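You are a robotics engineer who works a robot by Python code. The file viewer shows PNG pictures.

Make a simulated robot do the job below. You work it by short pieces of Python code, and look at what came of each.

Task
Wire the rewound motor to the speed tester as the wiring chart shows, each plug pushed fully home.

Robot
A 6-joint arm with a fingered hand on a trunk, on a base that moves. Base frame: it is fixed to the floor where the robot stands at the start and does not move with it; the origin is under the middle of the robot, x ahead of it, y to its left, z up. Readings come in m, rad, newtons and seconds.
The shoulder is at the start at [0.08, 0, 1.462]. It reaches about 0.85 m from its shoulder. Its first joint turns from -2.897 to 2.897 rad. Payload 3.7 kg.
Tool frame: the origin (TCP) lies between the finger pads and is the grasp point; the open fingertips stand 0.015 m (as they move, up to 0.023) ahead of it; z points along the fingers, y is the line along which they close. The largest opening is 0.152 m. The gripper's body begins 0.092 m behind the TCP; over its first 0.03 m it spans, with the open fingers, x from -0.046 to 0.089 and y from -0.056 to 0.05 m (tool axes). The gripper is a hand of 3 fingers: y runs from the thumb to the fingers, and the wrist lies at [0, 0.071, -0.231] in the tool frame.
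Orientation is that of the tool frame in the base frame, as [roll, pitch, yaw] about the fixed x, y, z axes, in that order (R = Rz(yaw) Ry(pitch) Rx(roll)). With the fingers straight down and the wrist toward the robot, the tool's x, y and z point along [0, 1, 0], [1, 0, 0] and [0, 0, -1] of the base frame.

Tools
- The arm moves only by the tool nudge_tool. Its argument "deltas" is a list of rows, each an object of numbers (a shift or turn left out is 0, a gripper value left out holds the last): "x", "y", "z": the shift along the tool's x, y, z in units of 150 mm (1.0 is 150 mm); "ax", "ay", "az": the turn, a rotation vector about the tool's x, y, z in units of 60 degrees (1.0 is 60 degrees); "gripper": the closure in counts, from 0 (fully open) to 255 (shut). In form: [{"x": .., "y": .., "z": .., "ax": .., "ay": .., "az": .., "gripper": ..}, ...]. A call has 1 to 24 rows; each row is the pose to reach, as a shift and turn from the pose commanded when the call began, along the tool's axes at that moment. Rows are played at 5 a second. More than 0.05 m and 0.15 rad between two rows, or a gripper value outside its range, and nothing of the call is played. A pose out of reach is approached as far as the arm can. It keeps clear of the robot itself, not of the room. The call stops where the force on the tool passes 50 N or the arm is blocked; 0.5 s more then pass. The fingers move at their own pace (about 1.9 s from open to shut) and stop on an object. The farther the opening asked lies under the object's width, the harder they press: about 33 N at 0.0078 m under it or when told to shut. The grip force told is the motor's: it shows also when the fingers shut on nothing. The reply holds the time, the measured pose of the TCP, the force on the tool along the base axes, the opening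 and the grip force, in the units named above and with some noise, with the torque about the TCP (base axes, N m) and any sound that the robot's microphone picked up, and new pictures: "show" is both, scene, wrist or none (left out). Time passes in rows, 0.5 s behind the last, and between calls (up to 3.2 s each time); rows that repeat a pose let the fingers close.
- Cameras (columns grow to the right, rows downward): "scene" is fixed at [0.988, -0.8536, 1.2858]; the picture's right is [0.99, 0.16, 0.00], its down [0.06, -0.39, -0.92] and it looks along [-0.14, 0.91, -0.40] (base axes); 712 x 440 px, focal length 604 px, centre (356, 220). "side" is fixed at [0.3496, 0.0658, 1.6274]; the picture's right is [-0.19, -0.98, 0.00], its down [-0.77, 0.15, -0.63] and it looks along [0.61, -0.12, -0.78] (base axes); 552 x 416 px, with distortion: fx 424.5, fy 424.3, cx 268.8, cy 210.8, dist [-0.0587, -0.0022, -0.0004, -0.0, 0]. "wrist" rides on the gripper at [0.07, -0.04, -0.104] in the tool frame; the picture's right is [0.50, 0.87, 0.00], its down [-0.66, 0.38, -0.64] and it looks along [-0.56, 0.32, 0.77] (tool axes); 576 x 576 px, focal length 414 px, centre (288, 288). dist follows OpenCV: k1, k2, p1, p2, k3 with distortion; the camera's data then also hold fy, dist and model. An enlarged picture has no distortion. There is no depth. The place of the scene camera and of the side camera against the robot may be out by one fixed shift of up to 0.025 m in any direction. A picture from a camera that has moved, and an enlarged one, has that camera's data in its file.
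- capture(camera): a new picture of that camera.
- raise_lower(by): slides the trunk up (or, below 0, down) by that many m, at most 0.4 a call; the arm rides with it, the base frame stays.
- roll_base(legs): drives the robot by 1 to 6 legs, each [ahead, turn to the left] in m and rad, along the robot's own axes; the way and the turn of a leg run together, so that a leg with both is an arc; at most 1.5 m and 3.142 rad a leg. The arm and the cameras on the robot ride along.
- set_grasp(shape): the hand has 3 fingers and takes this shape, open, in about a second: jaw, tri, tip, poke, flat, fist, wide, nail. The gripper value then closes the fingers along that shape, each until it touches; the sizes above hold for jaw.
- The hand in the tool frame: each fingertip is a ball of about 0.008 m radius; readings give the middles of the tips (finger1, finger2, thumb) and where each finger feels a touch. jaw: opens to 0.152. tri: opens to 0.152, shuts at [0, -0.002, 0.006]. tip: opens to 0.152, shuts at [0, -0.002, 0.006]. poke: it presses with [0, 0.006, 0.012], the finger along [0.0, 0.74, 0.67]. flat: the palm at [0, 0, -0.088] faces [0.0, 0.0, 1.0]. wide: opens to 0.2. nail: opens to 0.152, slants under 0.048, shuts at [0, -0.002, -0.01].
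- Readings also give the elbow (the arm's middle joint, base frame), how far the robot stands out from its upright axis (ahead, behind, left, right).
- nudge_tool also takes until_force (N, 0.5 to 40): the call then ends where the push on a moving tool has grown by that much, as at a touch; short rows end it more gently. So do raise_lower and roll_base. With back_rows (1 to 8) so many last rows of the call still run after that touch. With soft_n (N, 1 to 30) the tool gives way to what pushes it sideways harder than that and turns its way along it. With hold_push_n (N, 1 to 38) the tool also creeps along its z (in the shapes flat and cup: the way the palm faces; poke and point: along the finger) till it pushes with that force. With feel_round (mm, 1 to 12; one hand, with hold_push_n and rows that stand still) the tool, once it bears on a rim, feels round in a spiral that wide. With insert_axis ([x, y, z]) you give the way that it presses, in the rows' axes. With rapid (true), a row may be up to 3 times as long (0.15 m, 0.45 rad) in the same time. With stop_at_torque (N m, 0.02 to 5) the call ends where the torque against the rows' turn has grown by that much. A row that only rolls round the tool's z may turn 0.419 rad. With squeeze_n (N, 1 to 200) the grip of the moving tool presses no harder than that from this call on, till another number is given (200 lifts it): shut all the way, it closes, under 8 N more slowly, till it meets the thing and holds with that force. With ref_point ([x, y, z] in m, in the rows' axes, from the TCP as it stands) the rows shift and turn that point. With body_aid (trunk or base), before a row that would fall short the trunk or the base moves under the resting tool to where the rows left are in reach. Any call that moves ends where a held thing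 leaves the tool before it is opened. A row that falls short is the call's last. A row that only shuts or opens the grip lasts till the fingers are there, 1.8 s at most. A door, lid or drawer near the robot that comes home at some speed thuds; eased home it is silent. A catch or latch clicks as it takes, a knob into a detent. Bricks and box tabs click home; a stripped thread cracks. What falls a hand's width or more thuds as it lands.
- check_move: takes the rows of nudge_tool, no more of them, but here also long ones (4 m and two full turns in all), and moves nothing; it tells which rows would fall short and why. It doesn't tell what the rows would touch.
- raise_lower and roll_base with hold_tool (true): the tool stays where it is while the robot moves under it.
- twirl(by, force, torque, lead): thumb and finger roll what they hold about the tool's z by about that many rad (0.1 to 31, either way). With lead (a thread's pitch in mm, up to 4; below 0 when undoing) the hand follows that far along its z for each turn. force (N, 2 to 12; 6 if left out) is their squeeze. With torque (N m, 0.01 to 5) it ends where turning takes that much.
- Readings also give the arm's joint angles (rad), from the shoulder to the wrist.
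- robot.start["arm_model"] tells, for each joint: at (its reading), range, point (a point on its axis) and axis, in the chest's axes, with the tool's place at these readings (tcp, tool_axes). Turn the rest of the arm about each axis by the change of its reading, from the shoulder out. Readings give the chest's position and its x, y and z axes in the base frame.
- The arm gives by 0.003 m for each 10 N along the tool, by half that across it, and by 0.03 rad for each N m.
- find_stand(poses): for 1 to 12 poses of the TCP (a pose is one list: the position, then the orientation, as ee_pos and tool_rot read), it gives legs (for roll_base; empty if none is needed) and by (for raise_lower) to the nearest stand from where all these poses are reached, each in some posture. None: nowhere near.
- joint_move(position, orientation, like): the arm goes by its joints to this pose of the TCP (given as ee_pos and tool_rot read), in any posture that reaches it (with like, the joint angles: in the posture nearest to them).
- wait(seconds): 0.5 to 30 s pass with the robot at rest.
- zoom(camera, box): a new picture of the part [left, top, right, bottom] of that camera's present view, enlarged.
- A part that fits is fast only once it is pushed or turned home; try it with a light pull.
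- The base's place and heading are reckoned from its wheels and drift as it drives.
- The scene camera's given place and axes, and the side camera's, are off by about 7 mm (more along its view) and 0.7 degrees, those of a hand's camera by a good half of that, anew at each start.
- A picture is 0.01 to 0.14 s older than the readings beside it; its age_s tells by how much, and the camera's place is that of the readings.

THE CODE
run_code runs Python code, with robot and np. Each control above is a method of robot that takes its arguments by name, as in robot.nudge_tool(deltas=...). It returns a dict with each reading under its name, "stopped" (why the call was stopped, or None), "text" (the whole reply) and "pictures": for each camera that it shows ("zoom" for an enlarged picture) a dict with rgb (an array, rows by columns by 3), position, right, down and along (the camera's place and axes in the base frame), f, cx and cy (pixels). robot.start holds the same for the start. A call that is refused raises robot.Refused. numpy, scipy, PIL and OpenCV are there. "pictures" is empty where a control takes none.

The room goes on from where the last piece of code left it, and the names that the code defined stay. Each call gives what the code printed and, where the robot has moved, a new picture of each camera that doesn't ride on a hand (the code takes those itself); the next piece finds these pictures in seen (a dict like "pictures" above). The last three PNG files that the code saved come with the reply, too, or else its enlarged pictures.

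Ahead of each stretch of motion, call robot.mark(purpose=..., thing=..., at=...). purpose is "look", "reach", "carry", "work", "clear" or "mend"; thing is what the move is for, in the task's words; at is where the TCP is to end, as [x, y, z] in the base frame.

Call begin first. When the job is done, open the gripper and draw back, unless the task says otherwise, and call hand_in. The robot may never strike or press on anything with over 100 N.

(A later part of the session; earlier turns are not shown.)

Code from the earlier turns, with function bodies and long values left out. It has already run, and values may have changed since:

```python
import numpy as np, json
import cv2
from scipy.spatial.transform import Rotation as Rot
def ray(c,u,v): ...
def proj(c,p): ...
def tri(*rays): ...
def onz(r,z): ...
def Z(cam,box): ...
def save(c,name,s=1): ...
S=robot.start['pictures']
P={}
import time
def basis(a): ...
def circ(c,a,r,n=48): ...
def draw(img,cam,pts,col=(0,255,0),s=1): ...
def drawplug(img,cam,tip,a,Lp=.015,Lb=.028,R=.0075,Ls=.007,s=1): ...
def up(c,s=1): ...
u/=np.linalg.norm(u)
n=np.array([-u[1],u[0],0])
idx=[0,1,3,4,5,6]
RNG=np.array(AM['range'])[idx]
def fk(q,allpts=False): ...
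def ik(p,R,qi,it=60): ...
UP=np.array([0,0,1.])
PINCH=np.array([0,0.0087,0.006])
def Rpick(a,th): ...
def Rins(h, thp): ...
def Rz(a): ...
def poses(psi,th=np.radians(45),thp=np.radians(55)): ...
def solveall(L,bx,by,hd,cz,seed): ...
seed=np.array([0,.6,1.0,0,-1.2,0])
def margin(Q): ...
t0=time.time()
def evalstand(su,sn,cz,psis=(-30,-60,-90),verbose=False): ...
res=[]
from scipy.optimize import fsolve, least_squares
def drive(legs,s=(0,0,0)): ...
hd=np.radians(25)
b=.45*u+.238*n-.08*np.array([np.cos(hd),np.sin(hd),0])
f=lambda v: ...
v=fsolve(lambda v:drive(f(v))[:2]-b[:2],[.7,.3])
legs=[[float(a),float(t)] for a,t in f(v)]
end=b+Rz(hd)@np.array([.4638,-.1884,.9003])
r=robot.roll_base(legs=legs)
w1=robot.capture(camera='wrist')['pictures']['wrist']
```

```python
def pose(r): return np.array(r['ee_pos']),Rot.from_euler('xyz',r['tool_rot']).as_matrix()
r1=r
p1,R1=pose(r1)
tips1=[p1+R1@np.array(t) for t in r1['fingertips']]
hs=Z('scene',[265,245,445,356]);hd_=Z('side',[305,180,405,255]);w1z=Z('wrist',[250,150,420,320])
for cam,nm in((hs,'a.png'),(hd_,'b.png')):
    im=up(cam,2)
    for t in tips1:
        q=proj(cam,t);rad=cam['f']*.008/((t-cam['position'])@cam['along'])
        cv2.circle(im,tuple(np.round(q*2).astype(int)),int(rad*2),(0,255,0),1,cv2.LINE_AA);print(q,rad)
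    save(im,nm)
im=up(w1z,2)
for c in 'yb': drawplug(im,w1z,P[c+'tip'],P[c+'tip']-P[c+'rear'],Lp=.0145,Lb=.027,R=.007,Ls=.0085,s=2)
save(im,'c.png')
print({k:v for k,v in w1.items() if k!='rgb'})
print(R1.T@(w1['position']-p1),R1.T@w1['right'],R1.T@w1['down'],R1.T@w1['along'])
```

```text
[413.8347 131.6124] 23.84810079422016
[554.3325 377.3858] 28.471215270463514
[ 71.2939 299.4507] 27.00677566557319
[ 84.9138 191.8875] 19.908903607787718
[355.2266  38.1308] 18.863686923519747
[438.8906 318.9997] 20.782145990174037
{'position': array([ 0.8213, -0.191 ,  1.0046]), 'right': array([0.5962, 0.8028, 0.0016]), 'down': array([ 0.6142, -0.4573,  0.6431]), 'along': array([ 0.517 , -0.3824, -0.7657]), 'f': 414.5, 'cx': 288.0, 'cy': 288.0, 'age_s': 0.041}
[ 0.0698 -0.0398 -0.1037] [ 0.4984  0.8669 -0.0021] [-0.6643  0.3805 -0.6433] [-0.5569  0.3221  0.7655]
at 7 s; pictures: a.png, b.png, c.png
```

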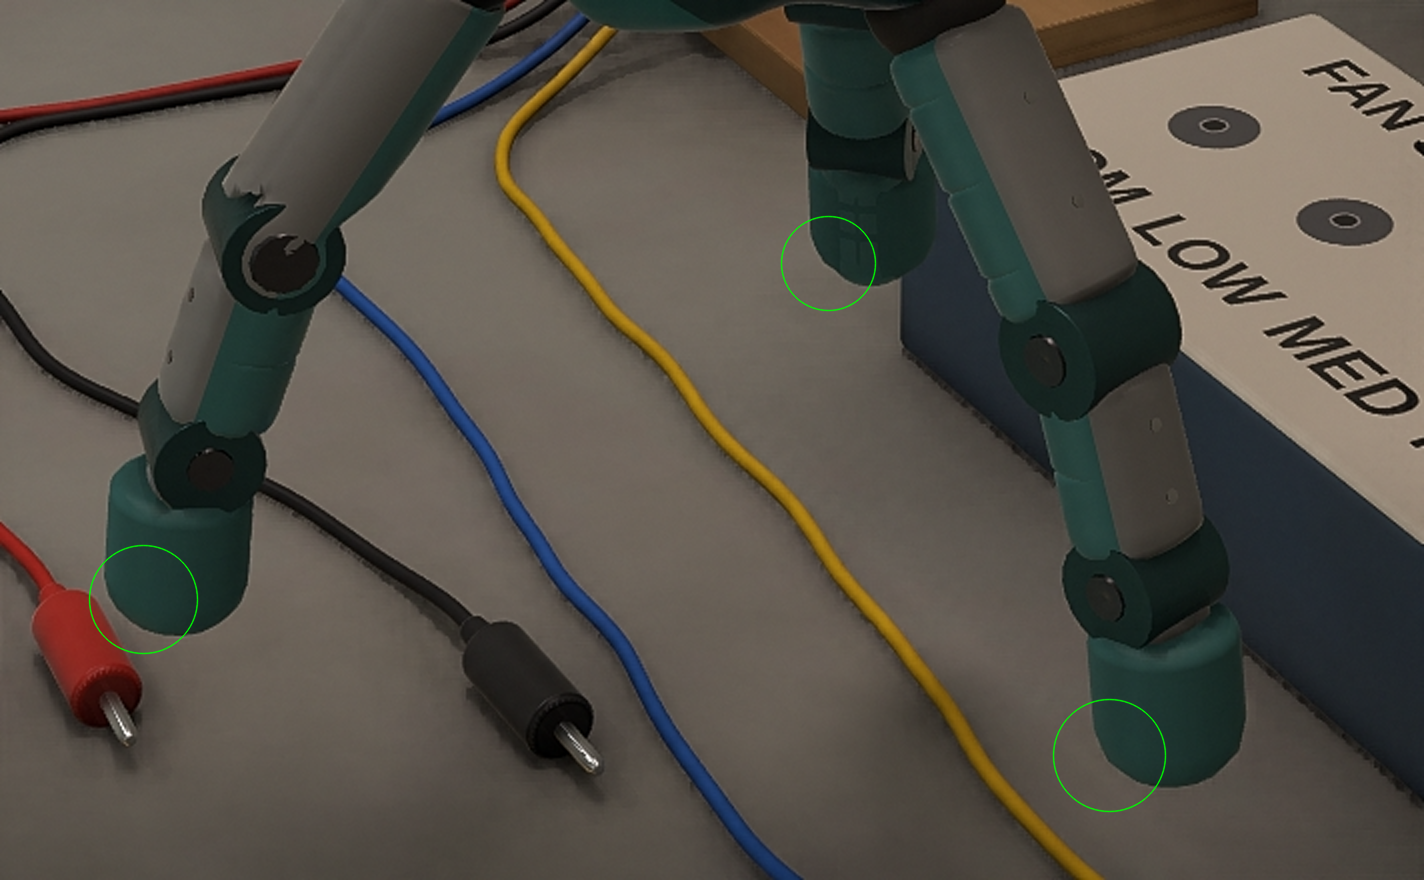

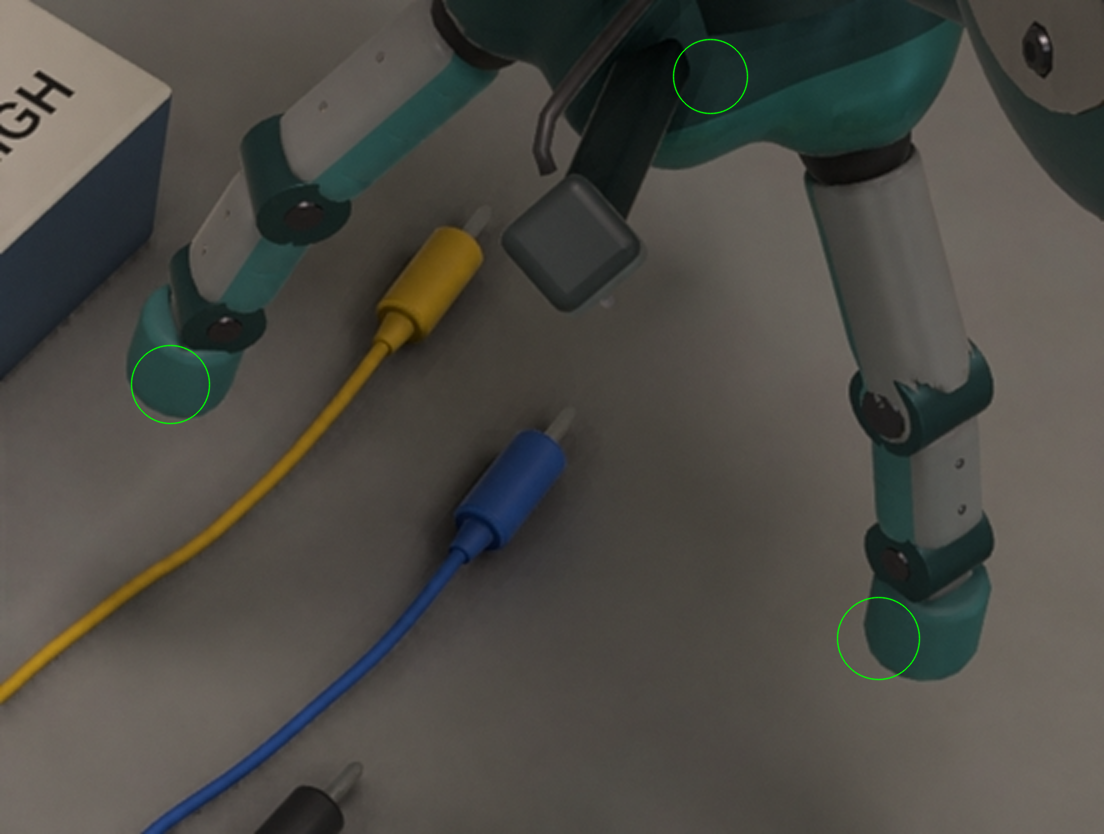

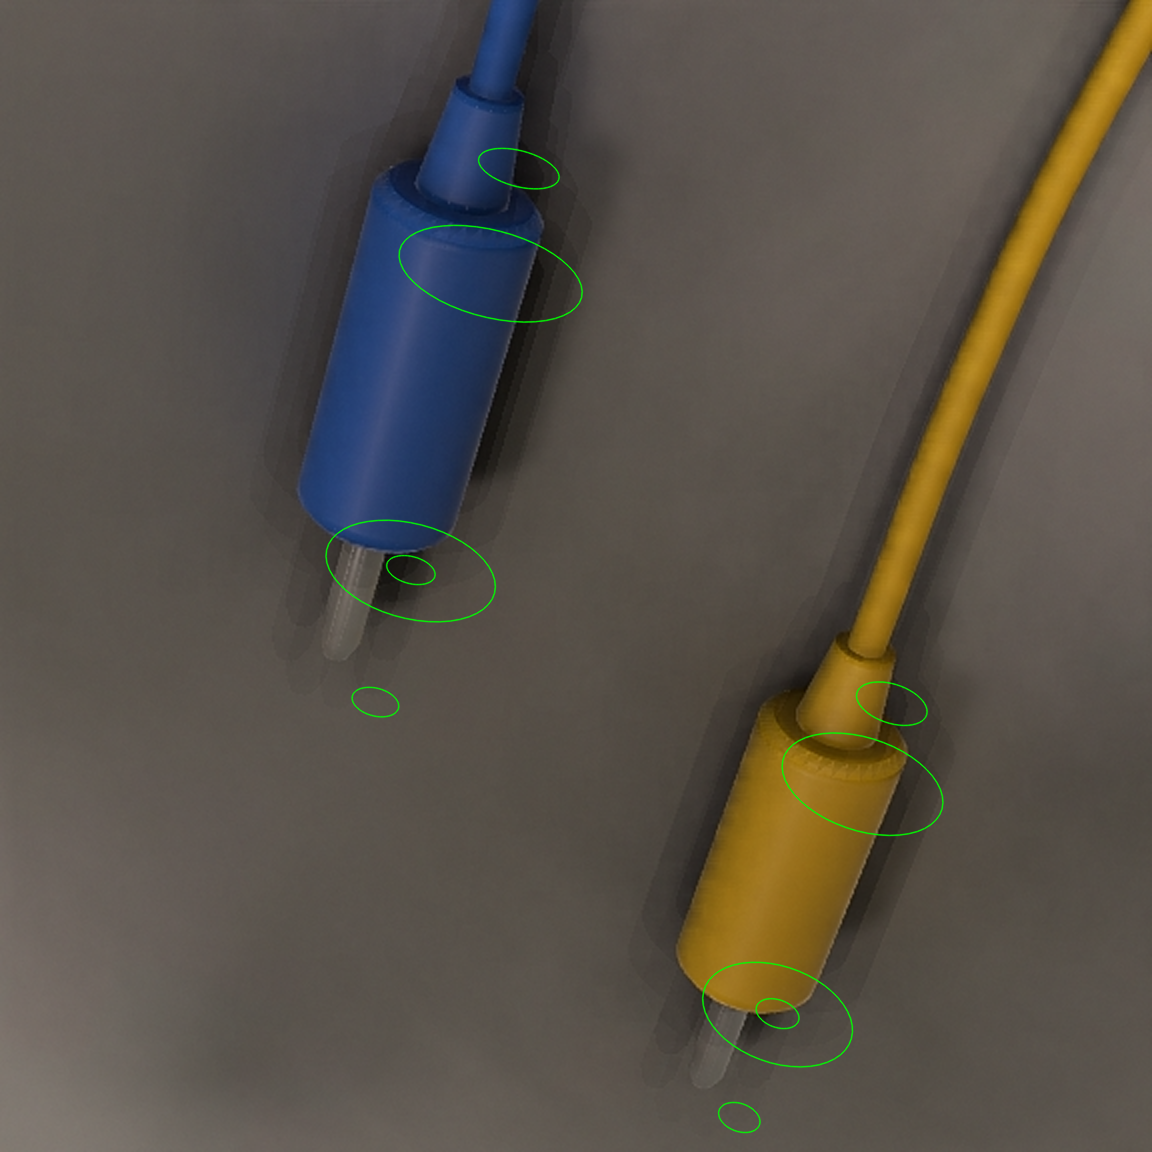

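```python
t1=Z('scene',[262,290,322,330]);t2=Z('wrist',[235,385,335,485]);t3=Z('wrist',[476,70,576,170])
for cam,nm in((t1,'a.png'),(t2,'b.png'),(t3,'c.png')):
    im=np.clip(up(cam,1).astype(float)*1.7,0,255).astype('uint8')
    if nm!='a.png':
      for t in tips1:
        q=proj(cam,t);rad=cam['f']*.008/((t-cam['position'])@cam['along'])
        cv2.circle(im,tuple(np.round(q).astype(int)),int(rad),(0,255,0),1,cv2.LINE_AA);print(q,rad)
    save(im,nm,1.5)
```

```text
[ 1900.5516 -1484.46  ] 176.2232946203281
[297.1149 139.0618] 100.59862435264318
[-1302.8827 -1464.8693] 175.94809985765593
[512.3516 329.94  ] 176.2232946203281
[-1091.0851  1953.4618] 100.59862435264318
[-2691.0827   349.5307] 175.94809985765593
at 7 s; pictures: a.png, b.png, c.png
```

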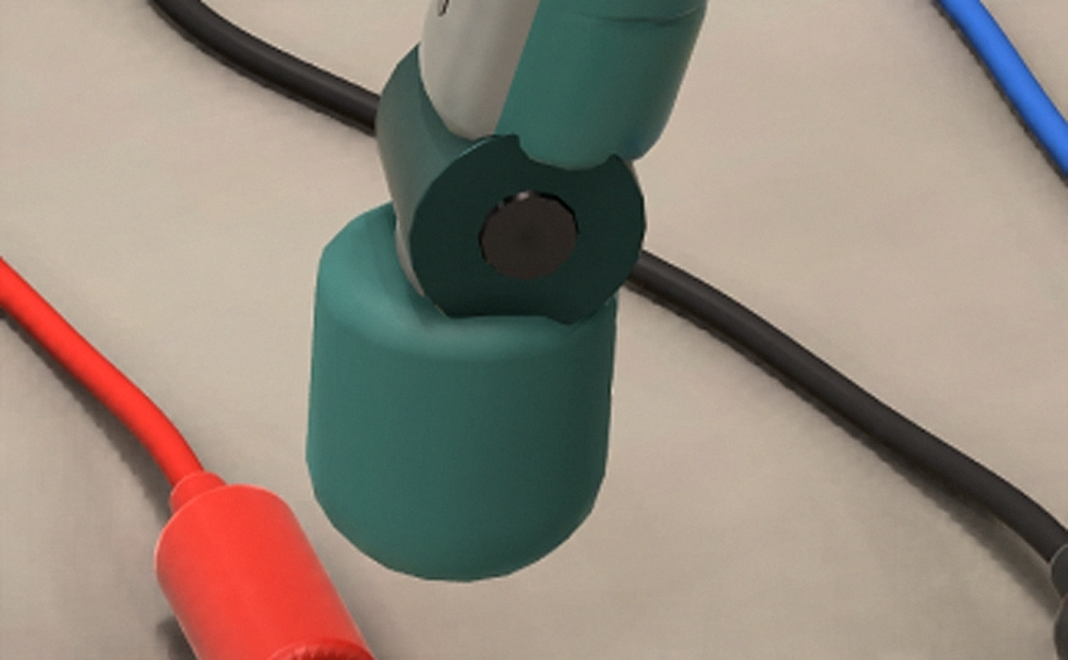

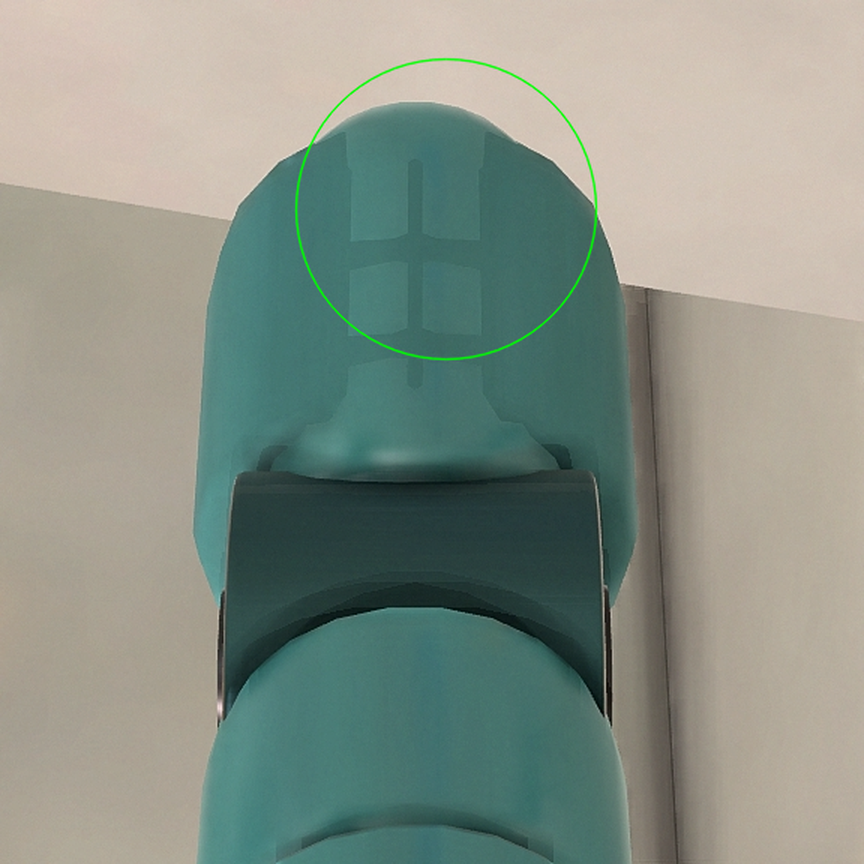

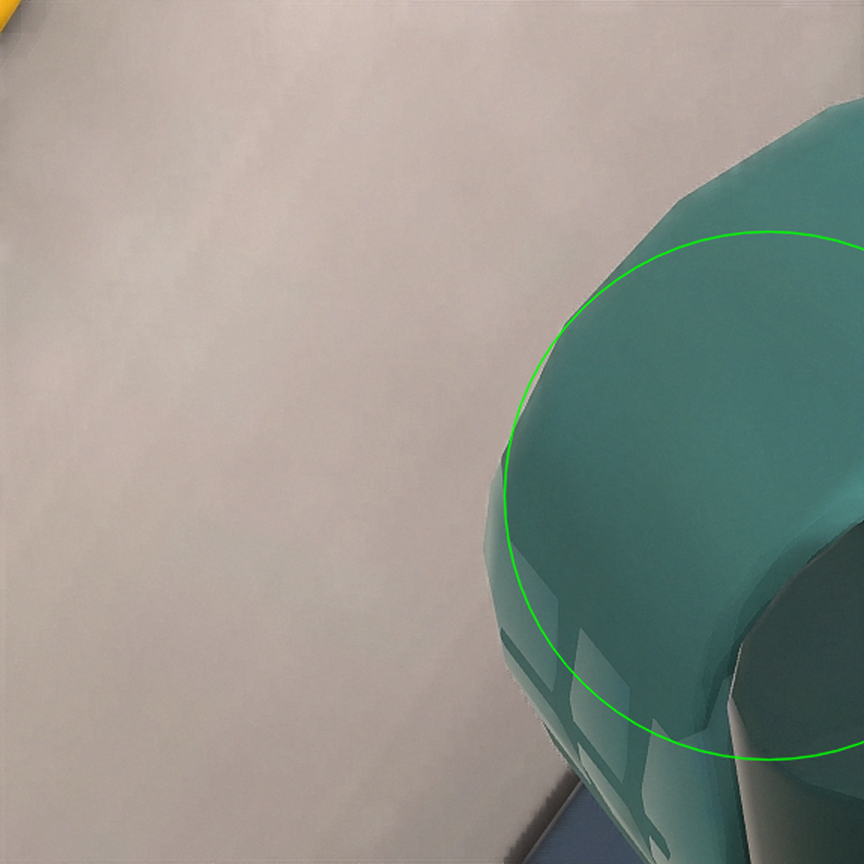

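```python
from scipy.spatial.transform import Slerp
def row(p0,R0_,p,R,g=None):
    d=R0_.T@(p-p0)/.15;a=Rot.from_matrix(R0_.T@R).as_rotvec()/np.radians(60)
    o=dict(x=float(d[0]),y=float(d[1]),z=float(d[2]),ax=float(a[0]),ay=float(a[1]),az=float(a[2]))
    if g is not None:o['gripper']=float(np.clip(round(g),0,255))
    return o
def ease(N,k=.25):
    t=np.linspace(0,1,400);v=np.minimum(1,np.minimum(t,1-t)/k+.15);s=np.r_[0,np.cumsum((v[1:]+v[:-1])/2)];s/=s[-1]
    return np.interp(np.arange(1,N+1)/N,t,s)
def slerp(Ra,Rb,s): return Ra@Rot.from_rotvec(Rot.from_matrix(Ra.T@Rb).as_rotvec()*s).as_matrix()
def steps(p0,R0_,path):
    ps=[p0]+[x[0] for x in path];Rs=[R0_]+[x[1] for x in path]
    return max(np.linalg.norm(a-b) for a,b in zip(ps,ps[1:])),max(Rot.from_matrix(a.T@b).magnitude() for a,b in zip(Rs,Rs[1:]))
def line(p0,R0_,p,R,N,g0=None,g1=None):
    return [(p0+(p-p0)*s,slerp(R0_,R,s),None if g1 is None else g0+(g1-g0)*s) for s in ease(N)]
def rows(p0,R0_,path): return [row(p0,R0_,*x) for x in path]
def joints(r,path,dz=0):
    C=np.array(r['chest axes']).T;c=np.array(r['chest position'])+UP*dz;q=np.array(r['joint angles'])[idx];out=[]
    for x in path:
        q,e=ik(C.T@(x[0]-c),C.T@x[1],q);out.append(np.r_[q,e])
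    return np.array(out)
def brief(r):
    print('\n'.join(l for l in r['text'].split('\n') if not l.startswith(('stands','chest axes','elbow','robot x','shape'))))
ak=P['ktip']-P['krear'];ak[2]=0;ak/=np.linalg.norm(ak)
Rk=Rpick(ak,np.radians(45));pk=P['ktip']-ak*.036-Rk@PINCH+np.array([-.004,.002,0])
tgt=pk-Rk[:,2]*.03+UP*(.02+.09)
path=line(p1,R1,tgt,Rk,18,0,195);print(tgt,steps(p1,R1,path));print(joints(r1,path))
print(robot.check_move(deltas=rows(p1,R1,path))['text'])
```

```text
[ 0.8183 -0.1457  0.9519] (np.float64(0.008544019988112739), 0.13213943035852843)
[[ 0.3749  0.6692  0.7094 -0.3004 -2.0071 -0.4426  0.0068]
 [ 0.3474  0.6564  0.735  -0.3479 -2.0071 -0.4749  0.0116]
 [ 0.3069  0.6373  0.7707 -0.4177 -2.0071 -0.5239  0.0175]
 [ 0.2536  0.6114  0.8152 -0.5094 -2.0071 -0.5907  0.0229]
 [ 0.1958  0.5818  0.8608 -0.6082 -2.0071 -0.6653  0.0259]
 [ 0.1381  0.5504  0.9044 -0.7057 -2.0071 -0.7412  0.0259]
 [ 0.0808  0.5172  0.9466 -0.8009 -2.0071 -0.8175  0.0231]
 [ 0.024   0.4819  0.9881 -0.893  -2.0071 -0.8934  0.0177]
 [-0.0321  0.4447  1.0295 -0.9811 -2.0071 -0.9682  0.0099]
 [-0.0877  0.4055  1.0712 -1.0647 -2.0069 -1.0414  0.    ]
 [-0.1424  0.3644  1.1132 -1.1432 -1.9745 -1.1124  0.    ]
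 [-0.1959  0.3214  1.1558 -1.2163 -1.9364 -1.1812  0.    ]
 [-0.2481  0.2767  1.1992 -1.2837 -1.8928 -1.2475  0.    ]
 [-0.2987  0.2303  1.2435 -1.3452 -1.8439 -1.3114  0.    ]
 [-0.3439  0.1859  1.2855 -1.397  -1.7941 -1.3685  0.    ]
 [-0.3771  0.1513  1.3183 -1.4331 -1.7531 -1.4109  0.    ]
 [-0.3992  0.1271  1.3411 -1.4561 -1.7235 -1.4393  0.    ]
 [-0.4109  0.114   1.3535 -1.468  -1.7071 -1.4545  0.    ]]
would fall short: row 2, 3, 4, 5, 6, 7, 8, 9, 10, 11, 12 (row 2: joint 5 at its end (1 is at the shoulder); short by 0.005 m and 0.052 rad; another posture of the arm reaches the last pose; with body_aid the robot looks for a place from which the rows are in reach)
fingertips at the last pose, as now bent (base frame): [[0.746, -0.171, 0.918], [0.86, -0.08, 0.918], [0.859, -0.195, 1.007]]
at 7 s; pictures: scene, side
```

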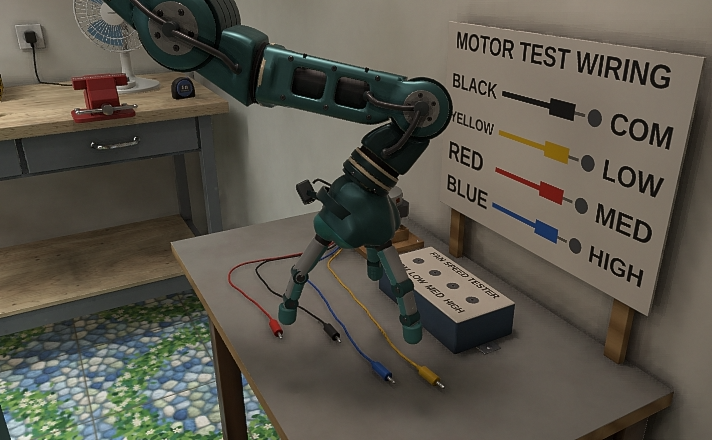

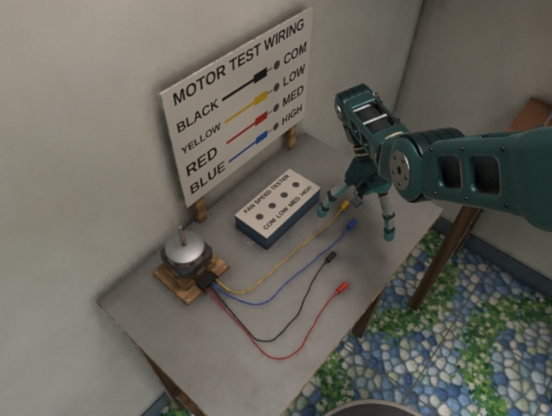

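```python
def jpath(r,p,R,N,g0=None,g1=None,dz=0,seed=None):
    C=np.array(r['chest axes']).T;c=np.array(r['chest position'])+UP*dz;qa=np.array(r['joint angles'])[idx]
    pa,Ra=pose(r)
    qb,e=ik(C.T@(p-c),C.T@R,qa if seed is None else seed,200);assert e<1e-3,e
    fa,Fa=fk(qa);ep=pa-(C@fa+c);eR=Rot.from_matrix(Ra@(C@Fa).T).as_rotvec()
    out=[]
    for s in ease(N):
        f_,F=fk(qa+(qb-qa)*s)
        out.append((C@f_+c+ep*(1-s),Rot.from_rotvec(eR*(1-s)).as_matrix()@C@F,None if g1 is None else g0+(g1-g0)*s))
    return out
path=jpath(r1,tgt,Rk,18,0,195);print(steps(p1,R1,path));print(np.array([x[0] for x in path]))
print(robot.check_move(deltas=rows(p1,R1,path))['text'])
```

```text
(np.float64(0.012807658761602567), 0.1367743405986711)
[[ 0.8848 -0.2367  0.8991]
 [ 0.8831 -0.2321  0.8959]
 [ 0.8806 -0.2257  0.8918]
 [ 0.8771 -0.2177  0.8874]
 [ 0.873  -0.2095  0.884 ]
 [ 0.8686 -0.2019  0.882 ]
 [ 0.8641 -0.1949  0.8815]
 [ 0.8595 -0.1883  0.8824]
 [ 0.8548 -0.1823  0.8848]
 [ 0.8501 -0.1766  0.8887]
 [ 0.8454 -0.1713  0.8942]
 [ 0.8406 -0.1663  0.9014]
 [ 0.8358 -0.1615  0.9101]
 [ 0.8309 -0.1568  0.9206]
 [ 0.8262 -0.1525  0.9317]
 [ 0.8225 -0.1492  0.9411]
 [ 0.8198 -0.1469  0.948 ]
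 [ 0.8183 -0.1457  0.9519]]
every row is in reach
fingertips at the last pose, as now bent (base frame): [[0.746, -0.171, 0.918], [0.86, -0.08, 0.918], [0.859, -0.195, 1.007]]
at 7 s; pictures: scene, side
```

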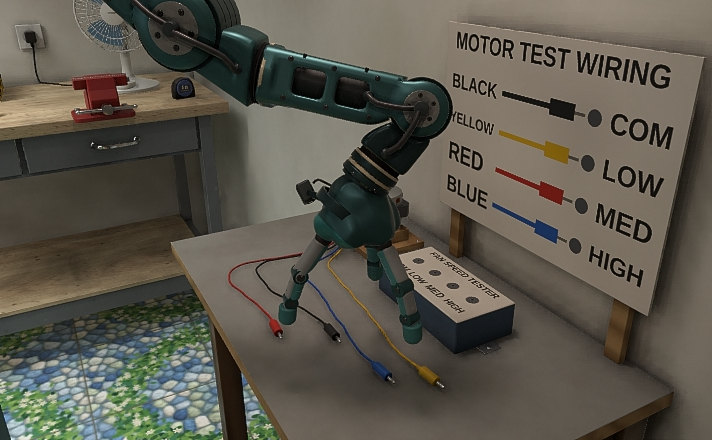

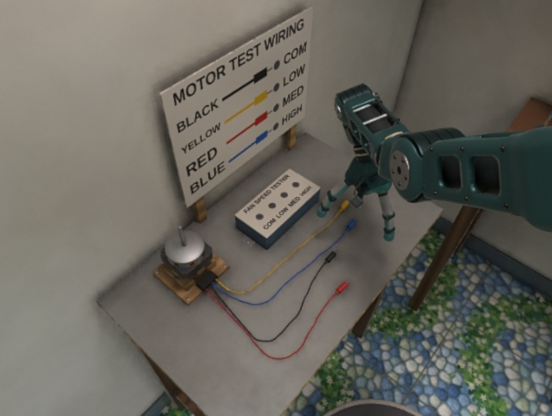

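```python
t4=Z('wrist',[0,70,100,170]);w1b=Z('wrist',[460,230,560,330]);w1c=Z('wrist',[290,0,390,100])
path=[(p1+(tgt-p1)*s,x[1],x[2]) for s,x in zip(ease(18),path)]
J=joints(r1,path);print(J[:,4],J[:,6].max())
ck=robot.check_move(deltas=rows(p1,R1,path))['text'];print(ck)
if not ck.startswith('every row'):
    path=[((x[0]+y[0])/2,x[1],x[2]) for x,y in zip(path,jpath(r1,tgt,Rk,18,0,195))]
    ck=robot.check_move(deltas=rows(p1,R1,path))['text'];print(ck)
if ck.startswith('every row'):
    robot.mark(purpose='reach',thing='black plug',at=[float(x) for x in tgt])
    r2=robot.nudge_tool(deltas=rows(p1,R1,path));brief(r2)
    w2=robot.capture(camera='wrist')['pictures']['wrist'];save(w2,'w.png',2)
```

```text
[-2.0071 -2.0071 -2.0071 -2.0071 -2.0071 -2.0071 -2.0071 -1.9986 -1.966
 -1.9302 -1.8925 -1.854  -1.8161 -1.7799 -1.7489 -1.7273 -1.7139 -1.7071] 0.023109637773132612
would fall short: row 2, 3, 4, 5, 6, 7, 8, 9, 10 (row 2: joint 5 at its end (1 is at the shoulder); short by 0.005 m and 0.07 rad; another posture of the arm reaches the last pose; with body_aid the robot looks for a place from which the rows are in reach)
fingertips at the last pose, as now bent (base frame): [[0.746, -0.171, 0.918], [0.86, -0.08, 0.918], [0.859, -0.195, 1.007]]
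every row is in reach
fingertips at the last pose, as now bent (base frame): [[0.746, -0.171, 0.918], [0.86, -0.08, 0.918], [0.859, -0.195, 1.007]]
time: 11.2
ee_pos: [0.8186, -0.1455, 0.9529]
tool_rot: [-2.355, 0.0, -2.468]
wrist_force: [-0.1, -0.1, -0.1]
wrist_torque: [0.01, 0.01, 0.0]
gripper_width: 0.0347
gripper_force: 0.0
fingertips: [[0.0191, 0.0108, 0.0039], [-0.0189, 0.0108, 0.0042], [-0.0004, -0.023, 0.005]]
joint angles: [-0.407, 0.112, 0.0, 1.354, -1.471, -1.7, -1.454]
joints allow a turn about the tool's z of: [0.524, -1.396]
trunk travel left (down, up): [-0.822, 0.018]
chest position: [0.3866, -0.2516, 1.4622]
at 11 s; pictures: scene, side, w.png
```

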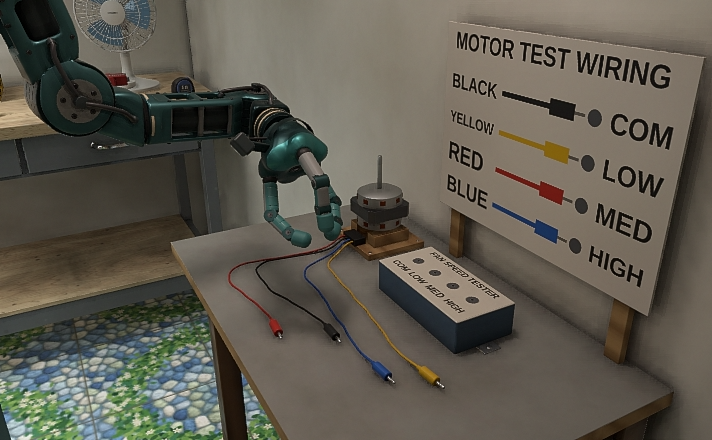

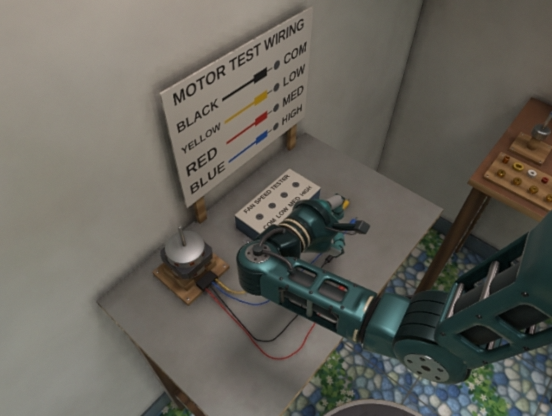

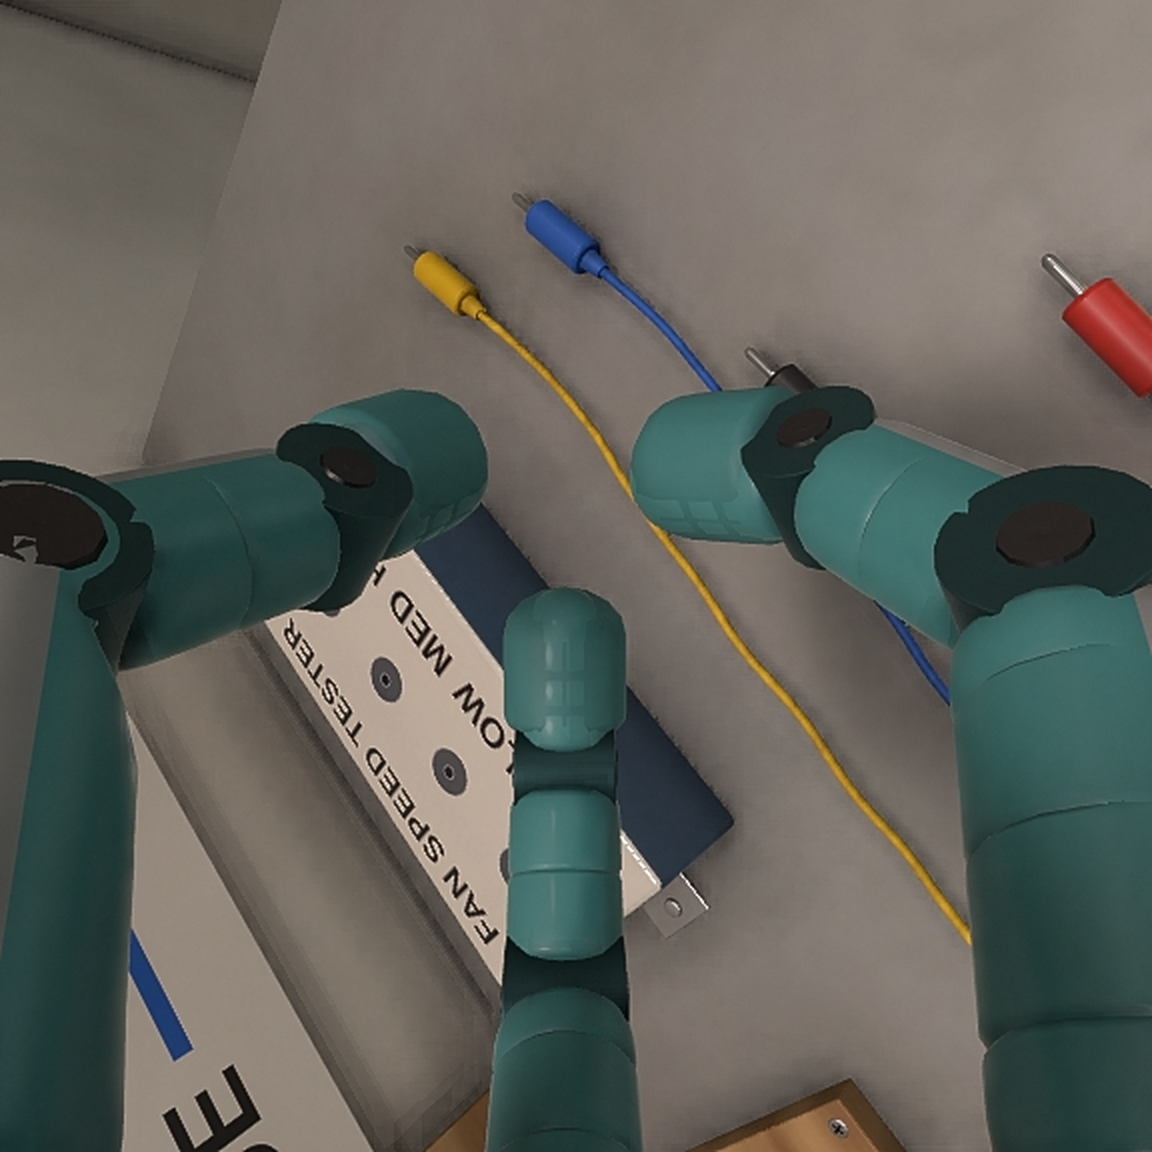

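```python
p2,R2=pose(r2)
w2a=Z('wrist',[190,80,320,210]);w2b=Z('wrist',[165,300,295,430]);w2c=Z('wrist',[350,100,576,326])
s2=Z('scene',[225,130,385,260]);d2=Z('side',[285,180,385,255])
save(w2a,'a.png',1.5);save(w2b,'b.png',1.5);save(np.clip(up(s2,2)*1.5,0,255),'c.png')
```

```text
at 11 s; pictures: a.png, b.png, c.png
```

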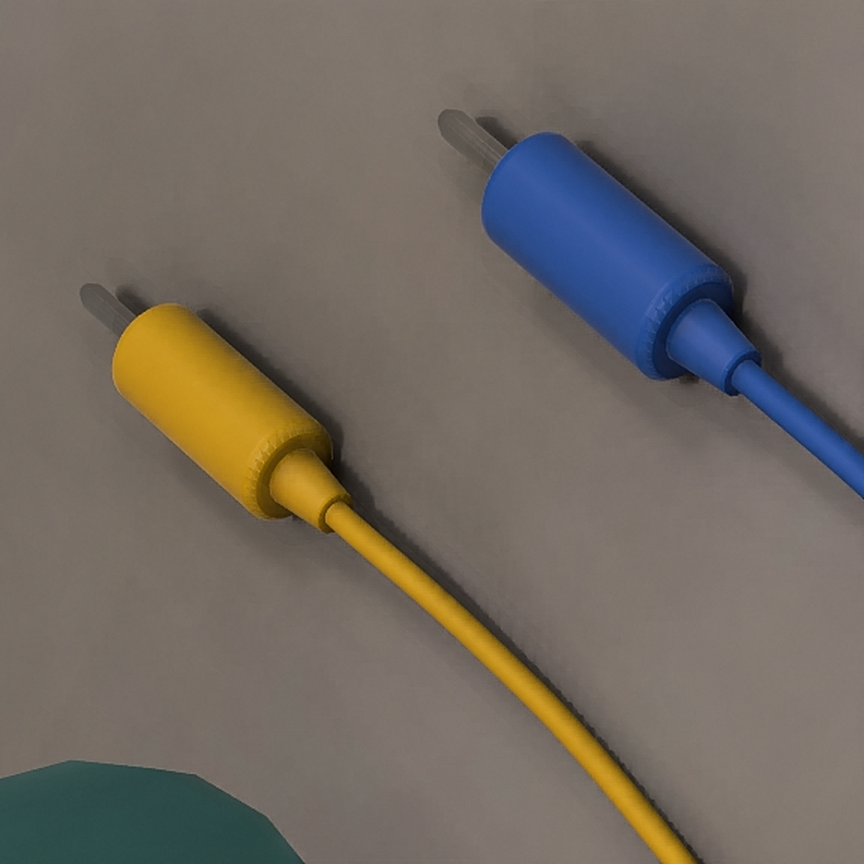

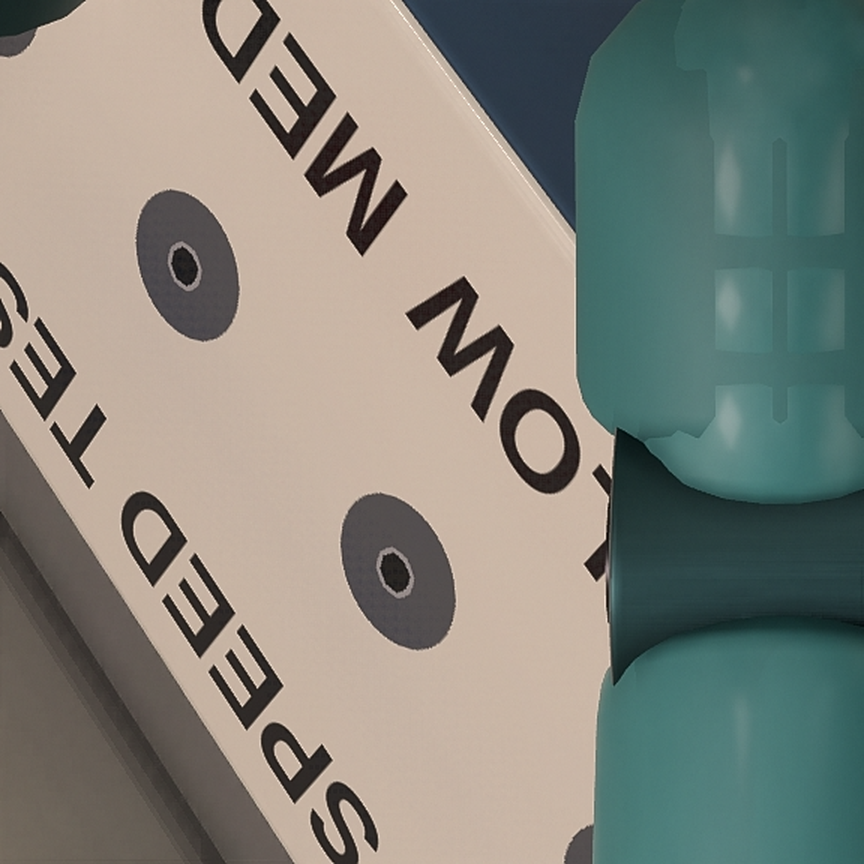

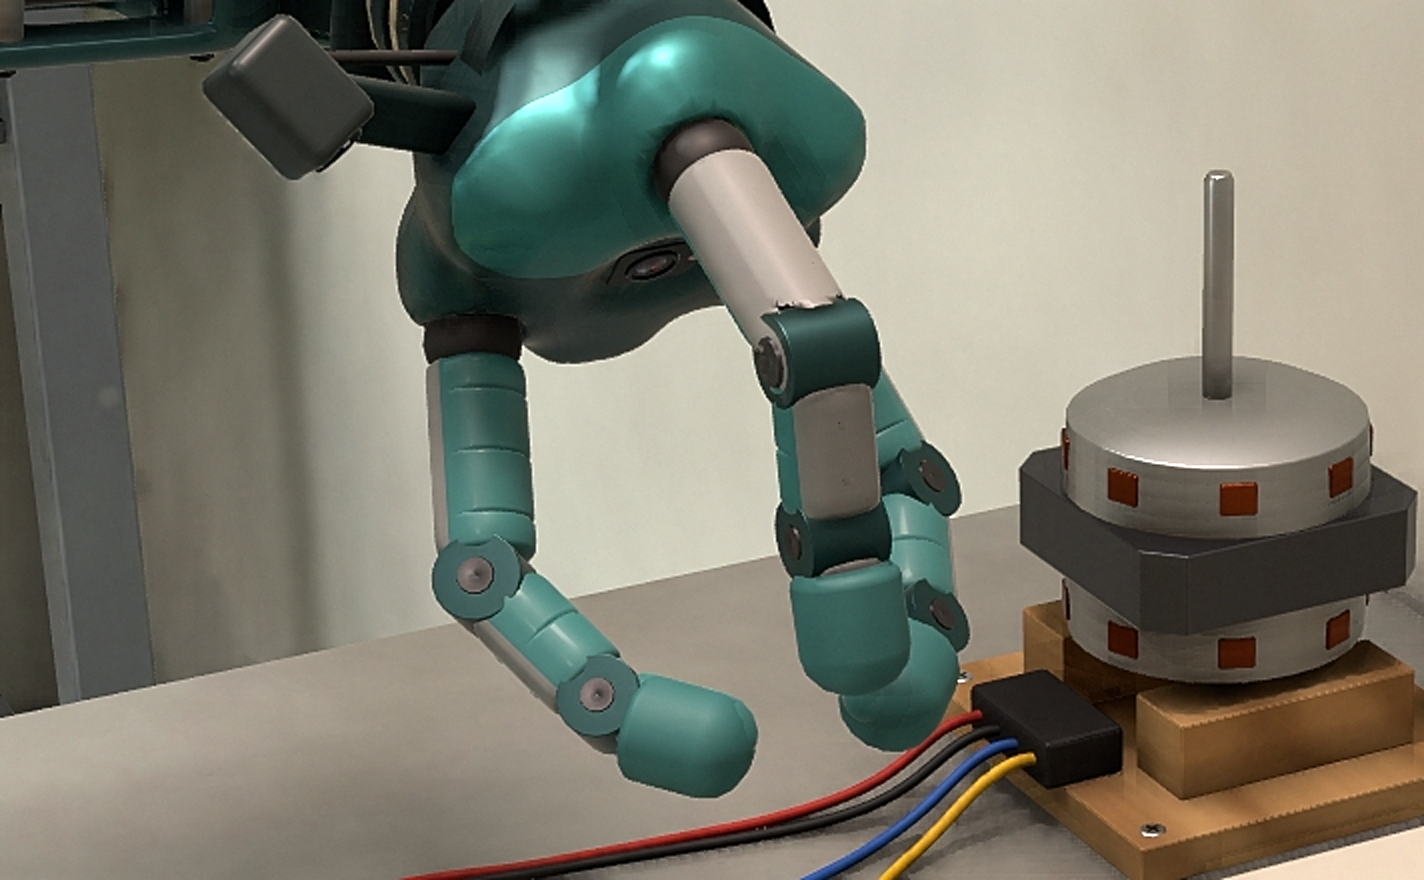

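```python
save(w2c,'a.png',1.5);save(np.clip(up(d2,2)*1.5,0,255),'b.png');save(np.hstack([up(w1b),up(w1c)]),'c.png')
```

```text
at 11 s; pictures: a.png, b.png, c.png
```

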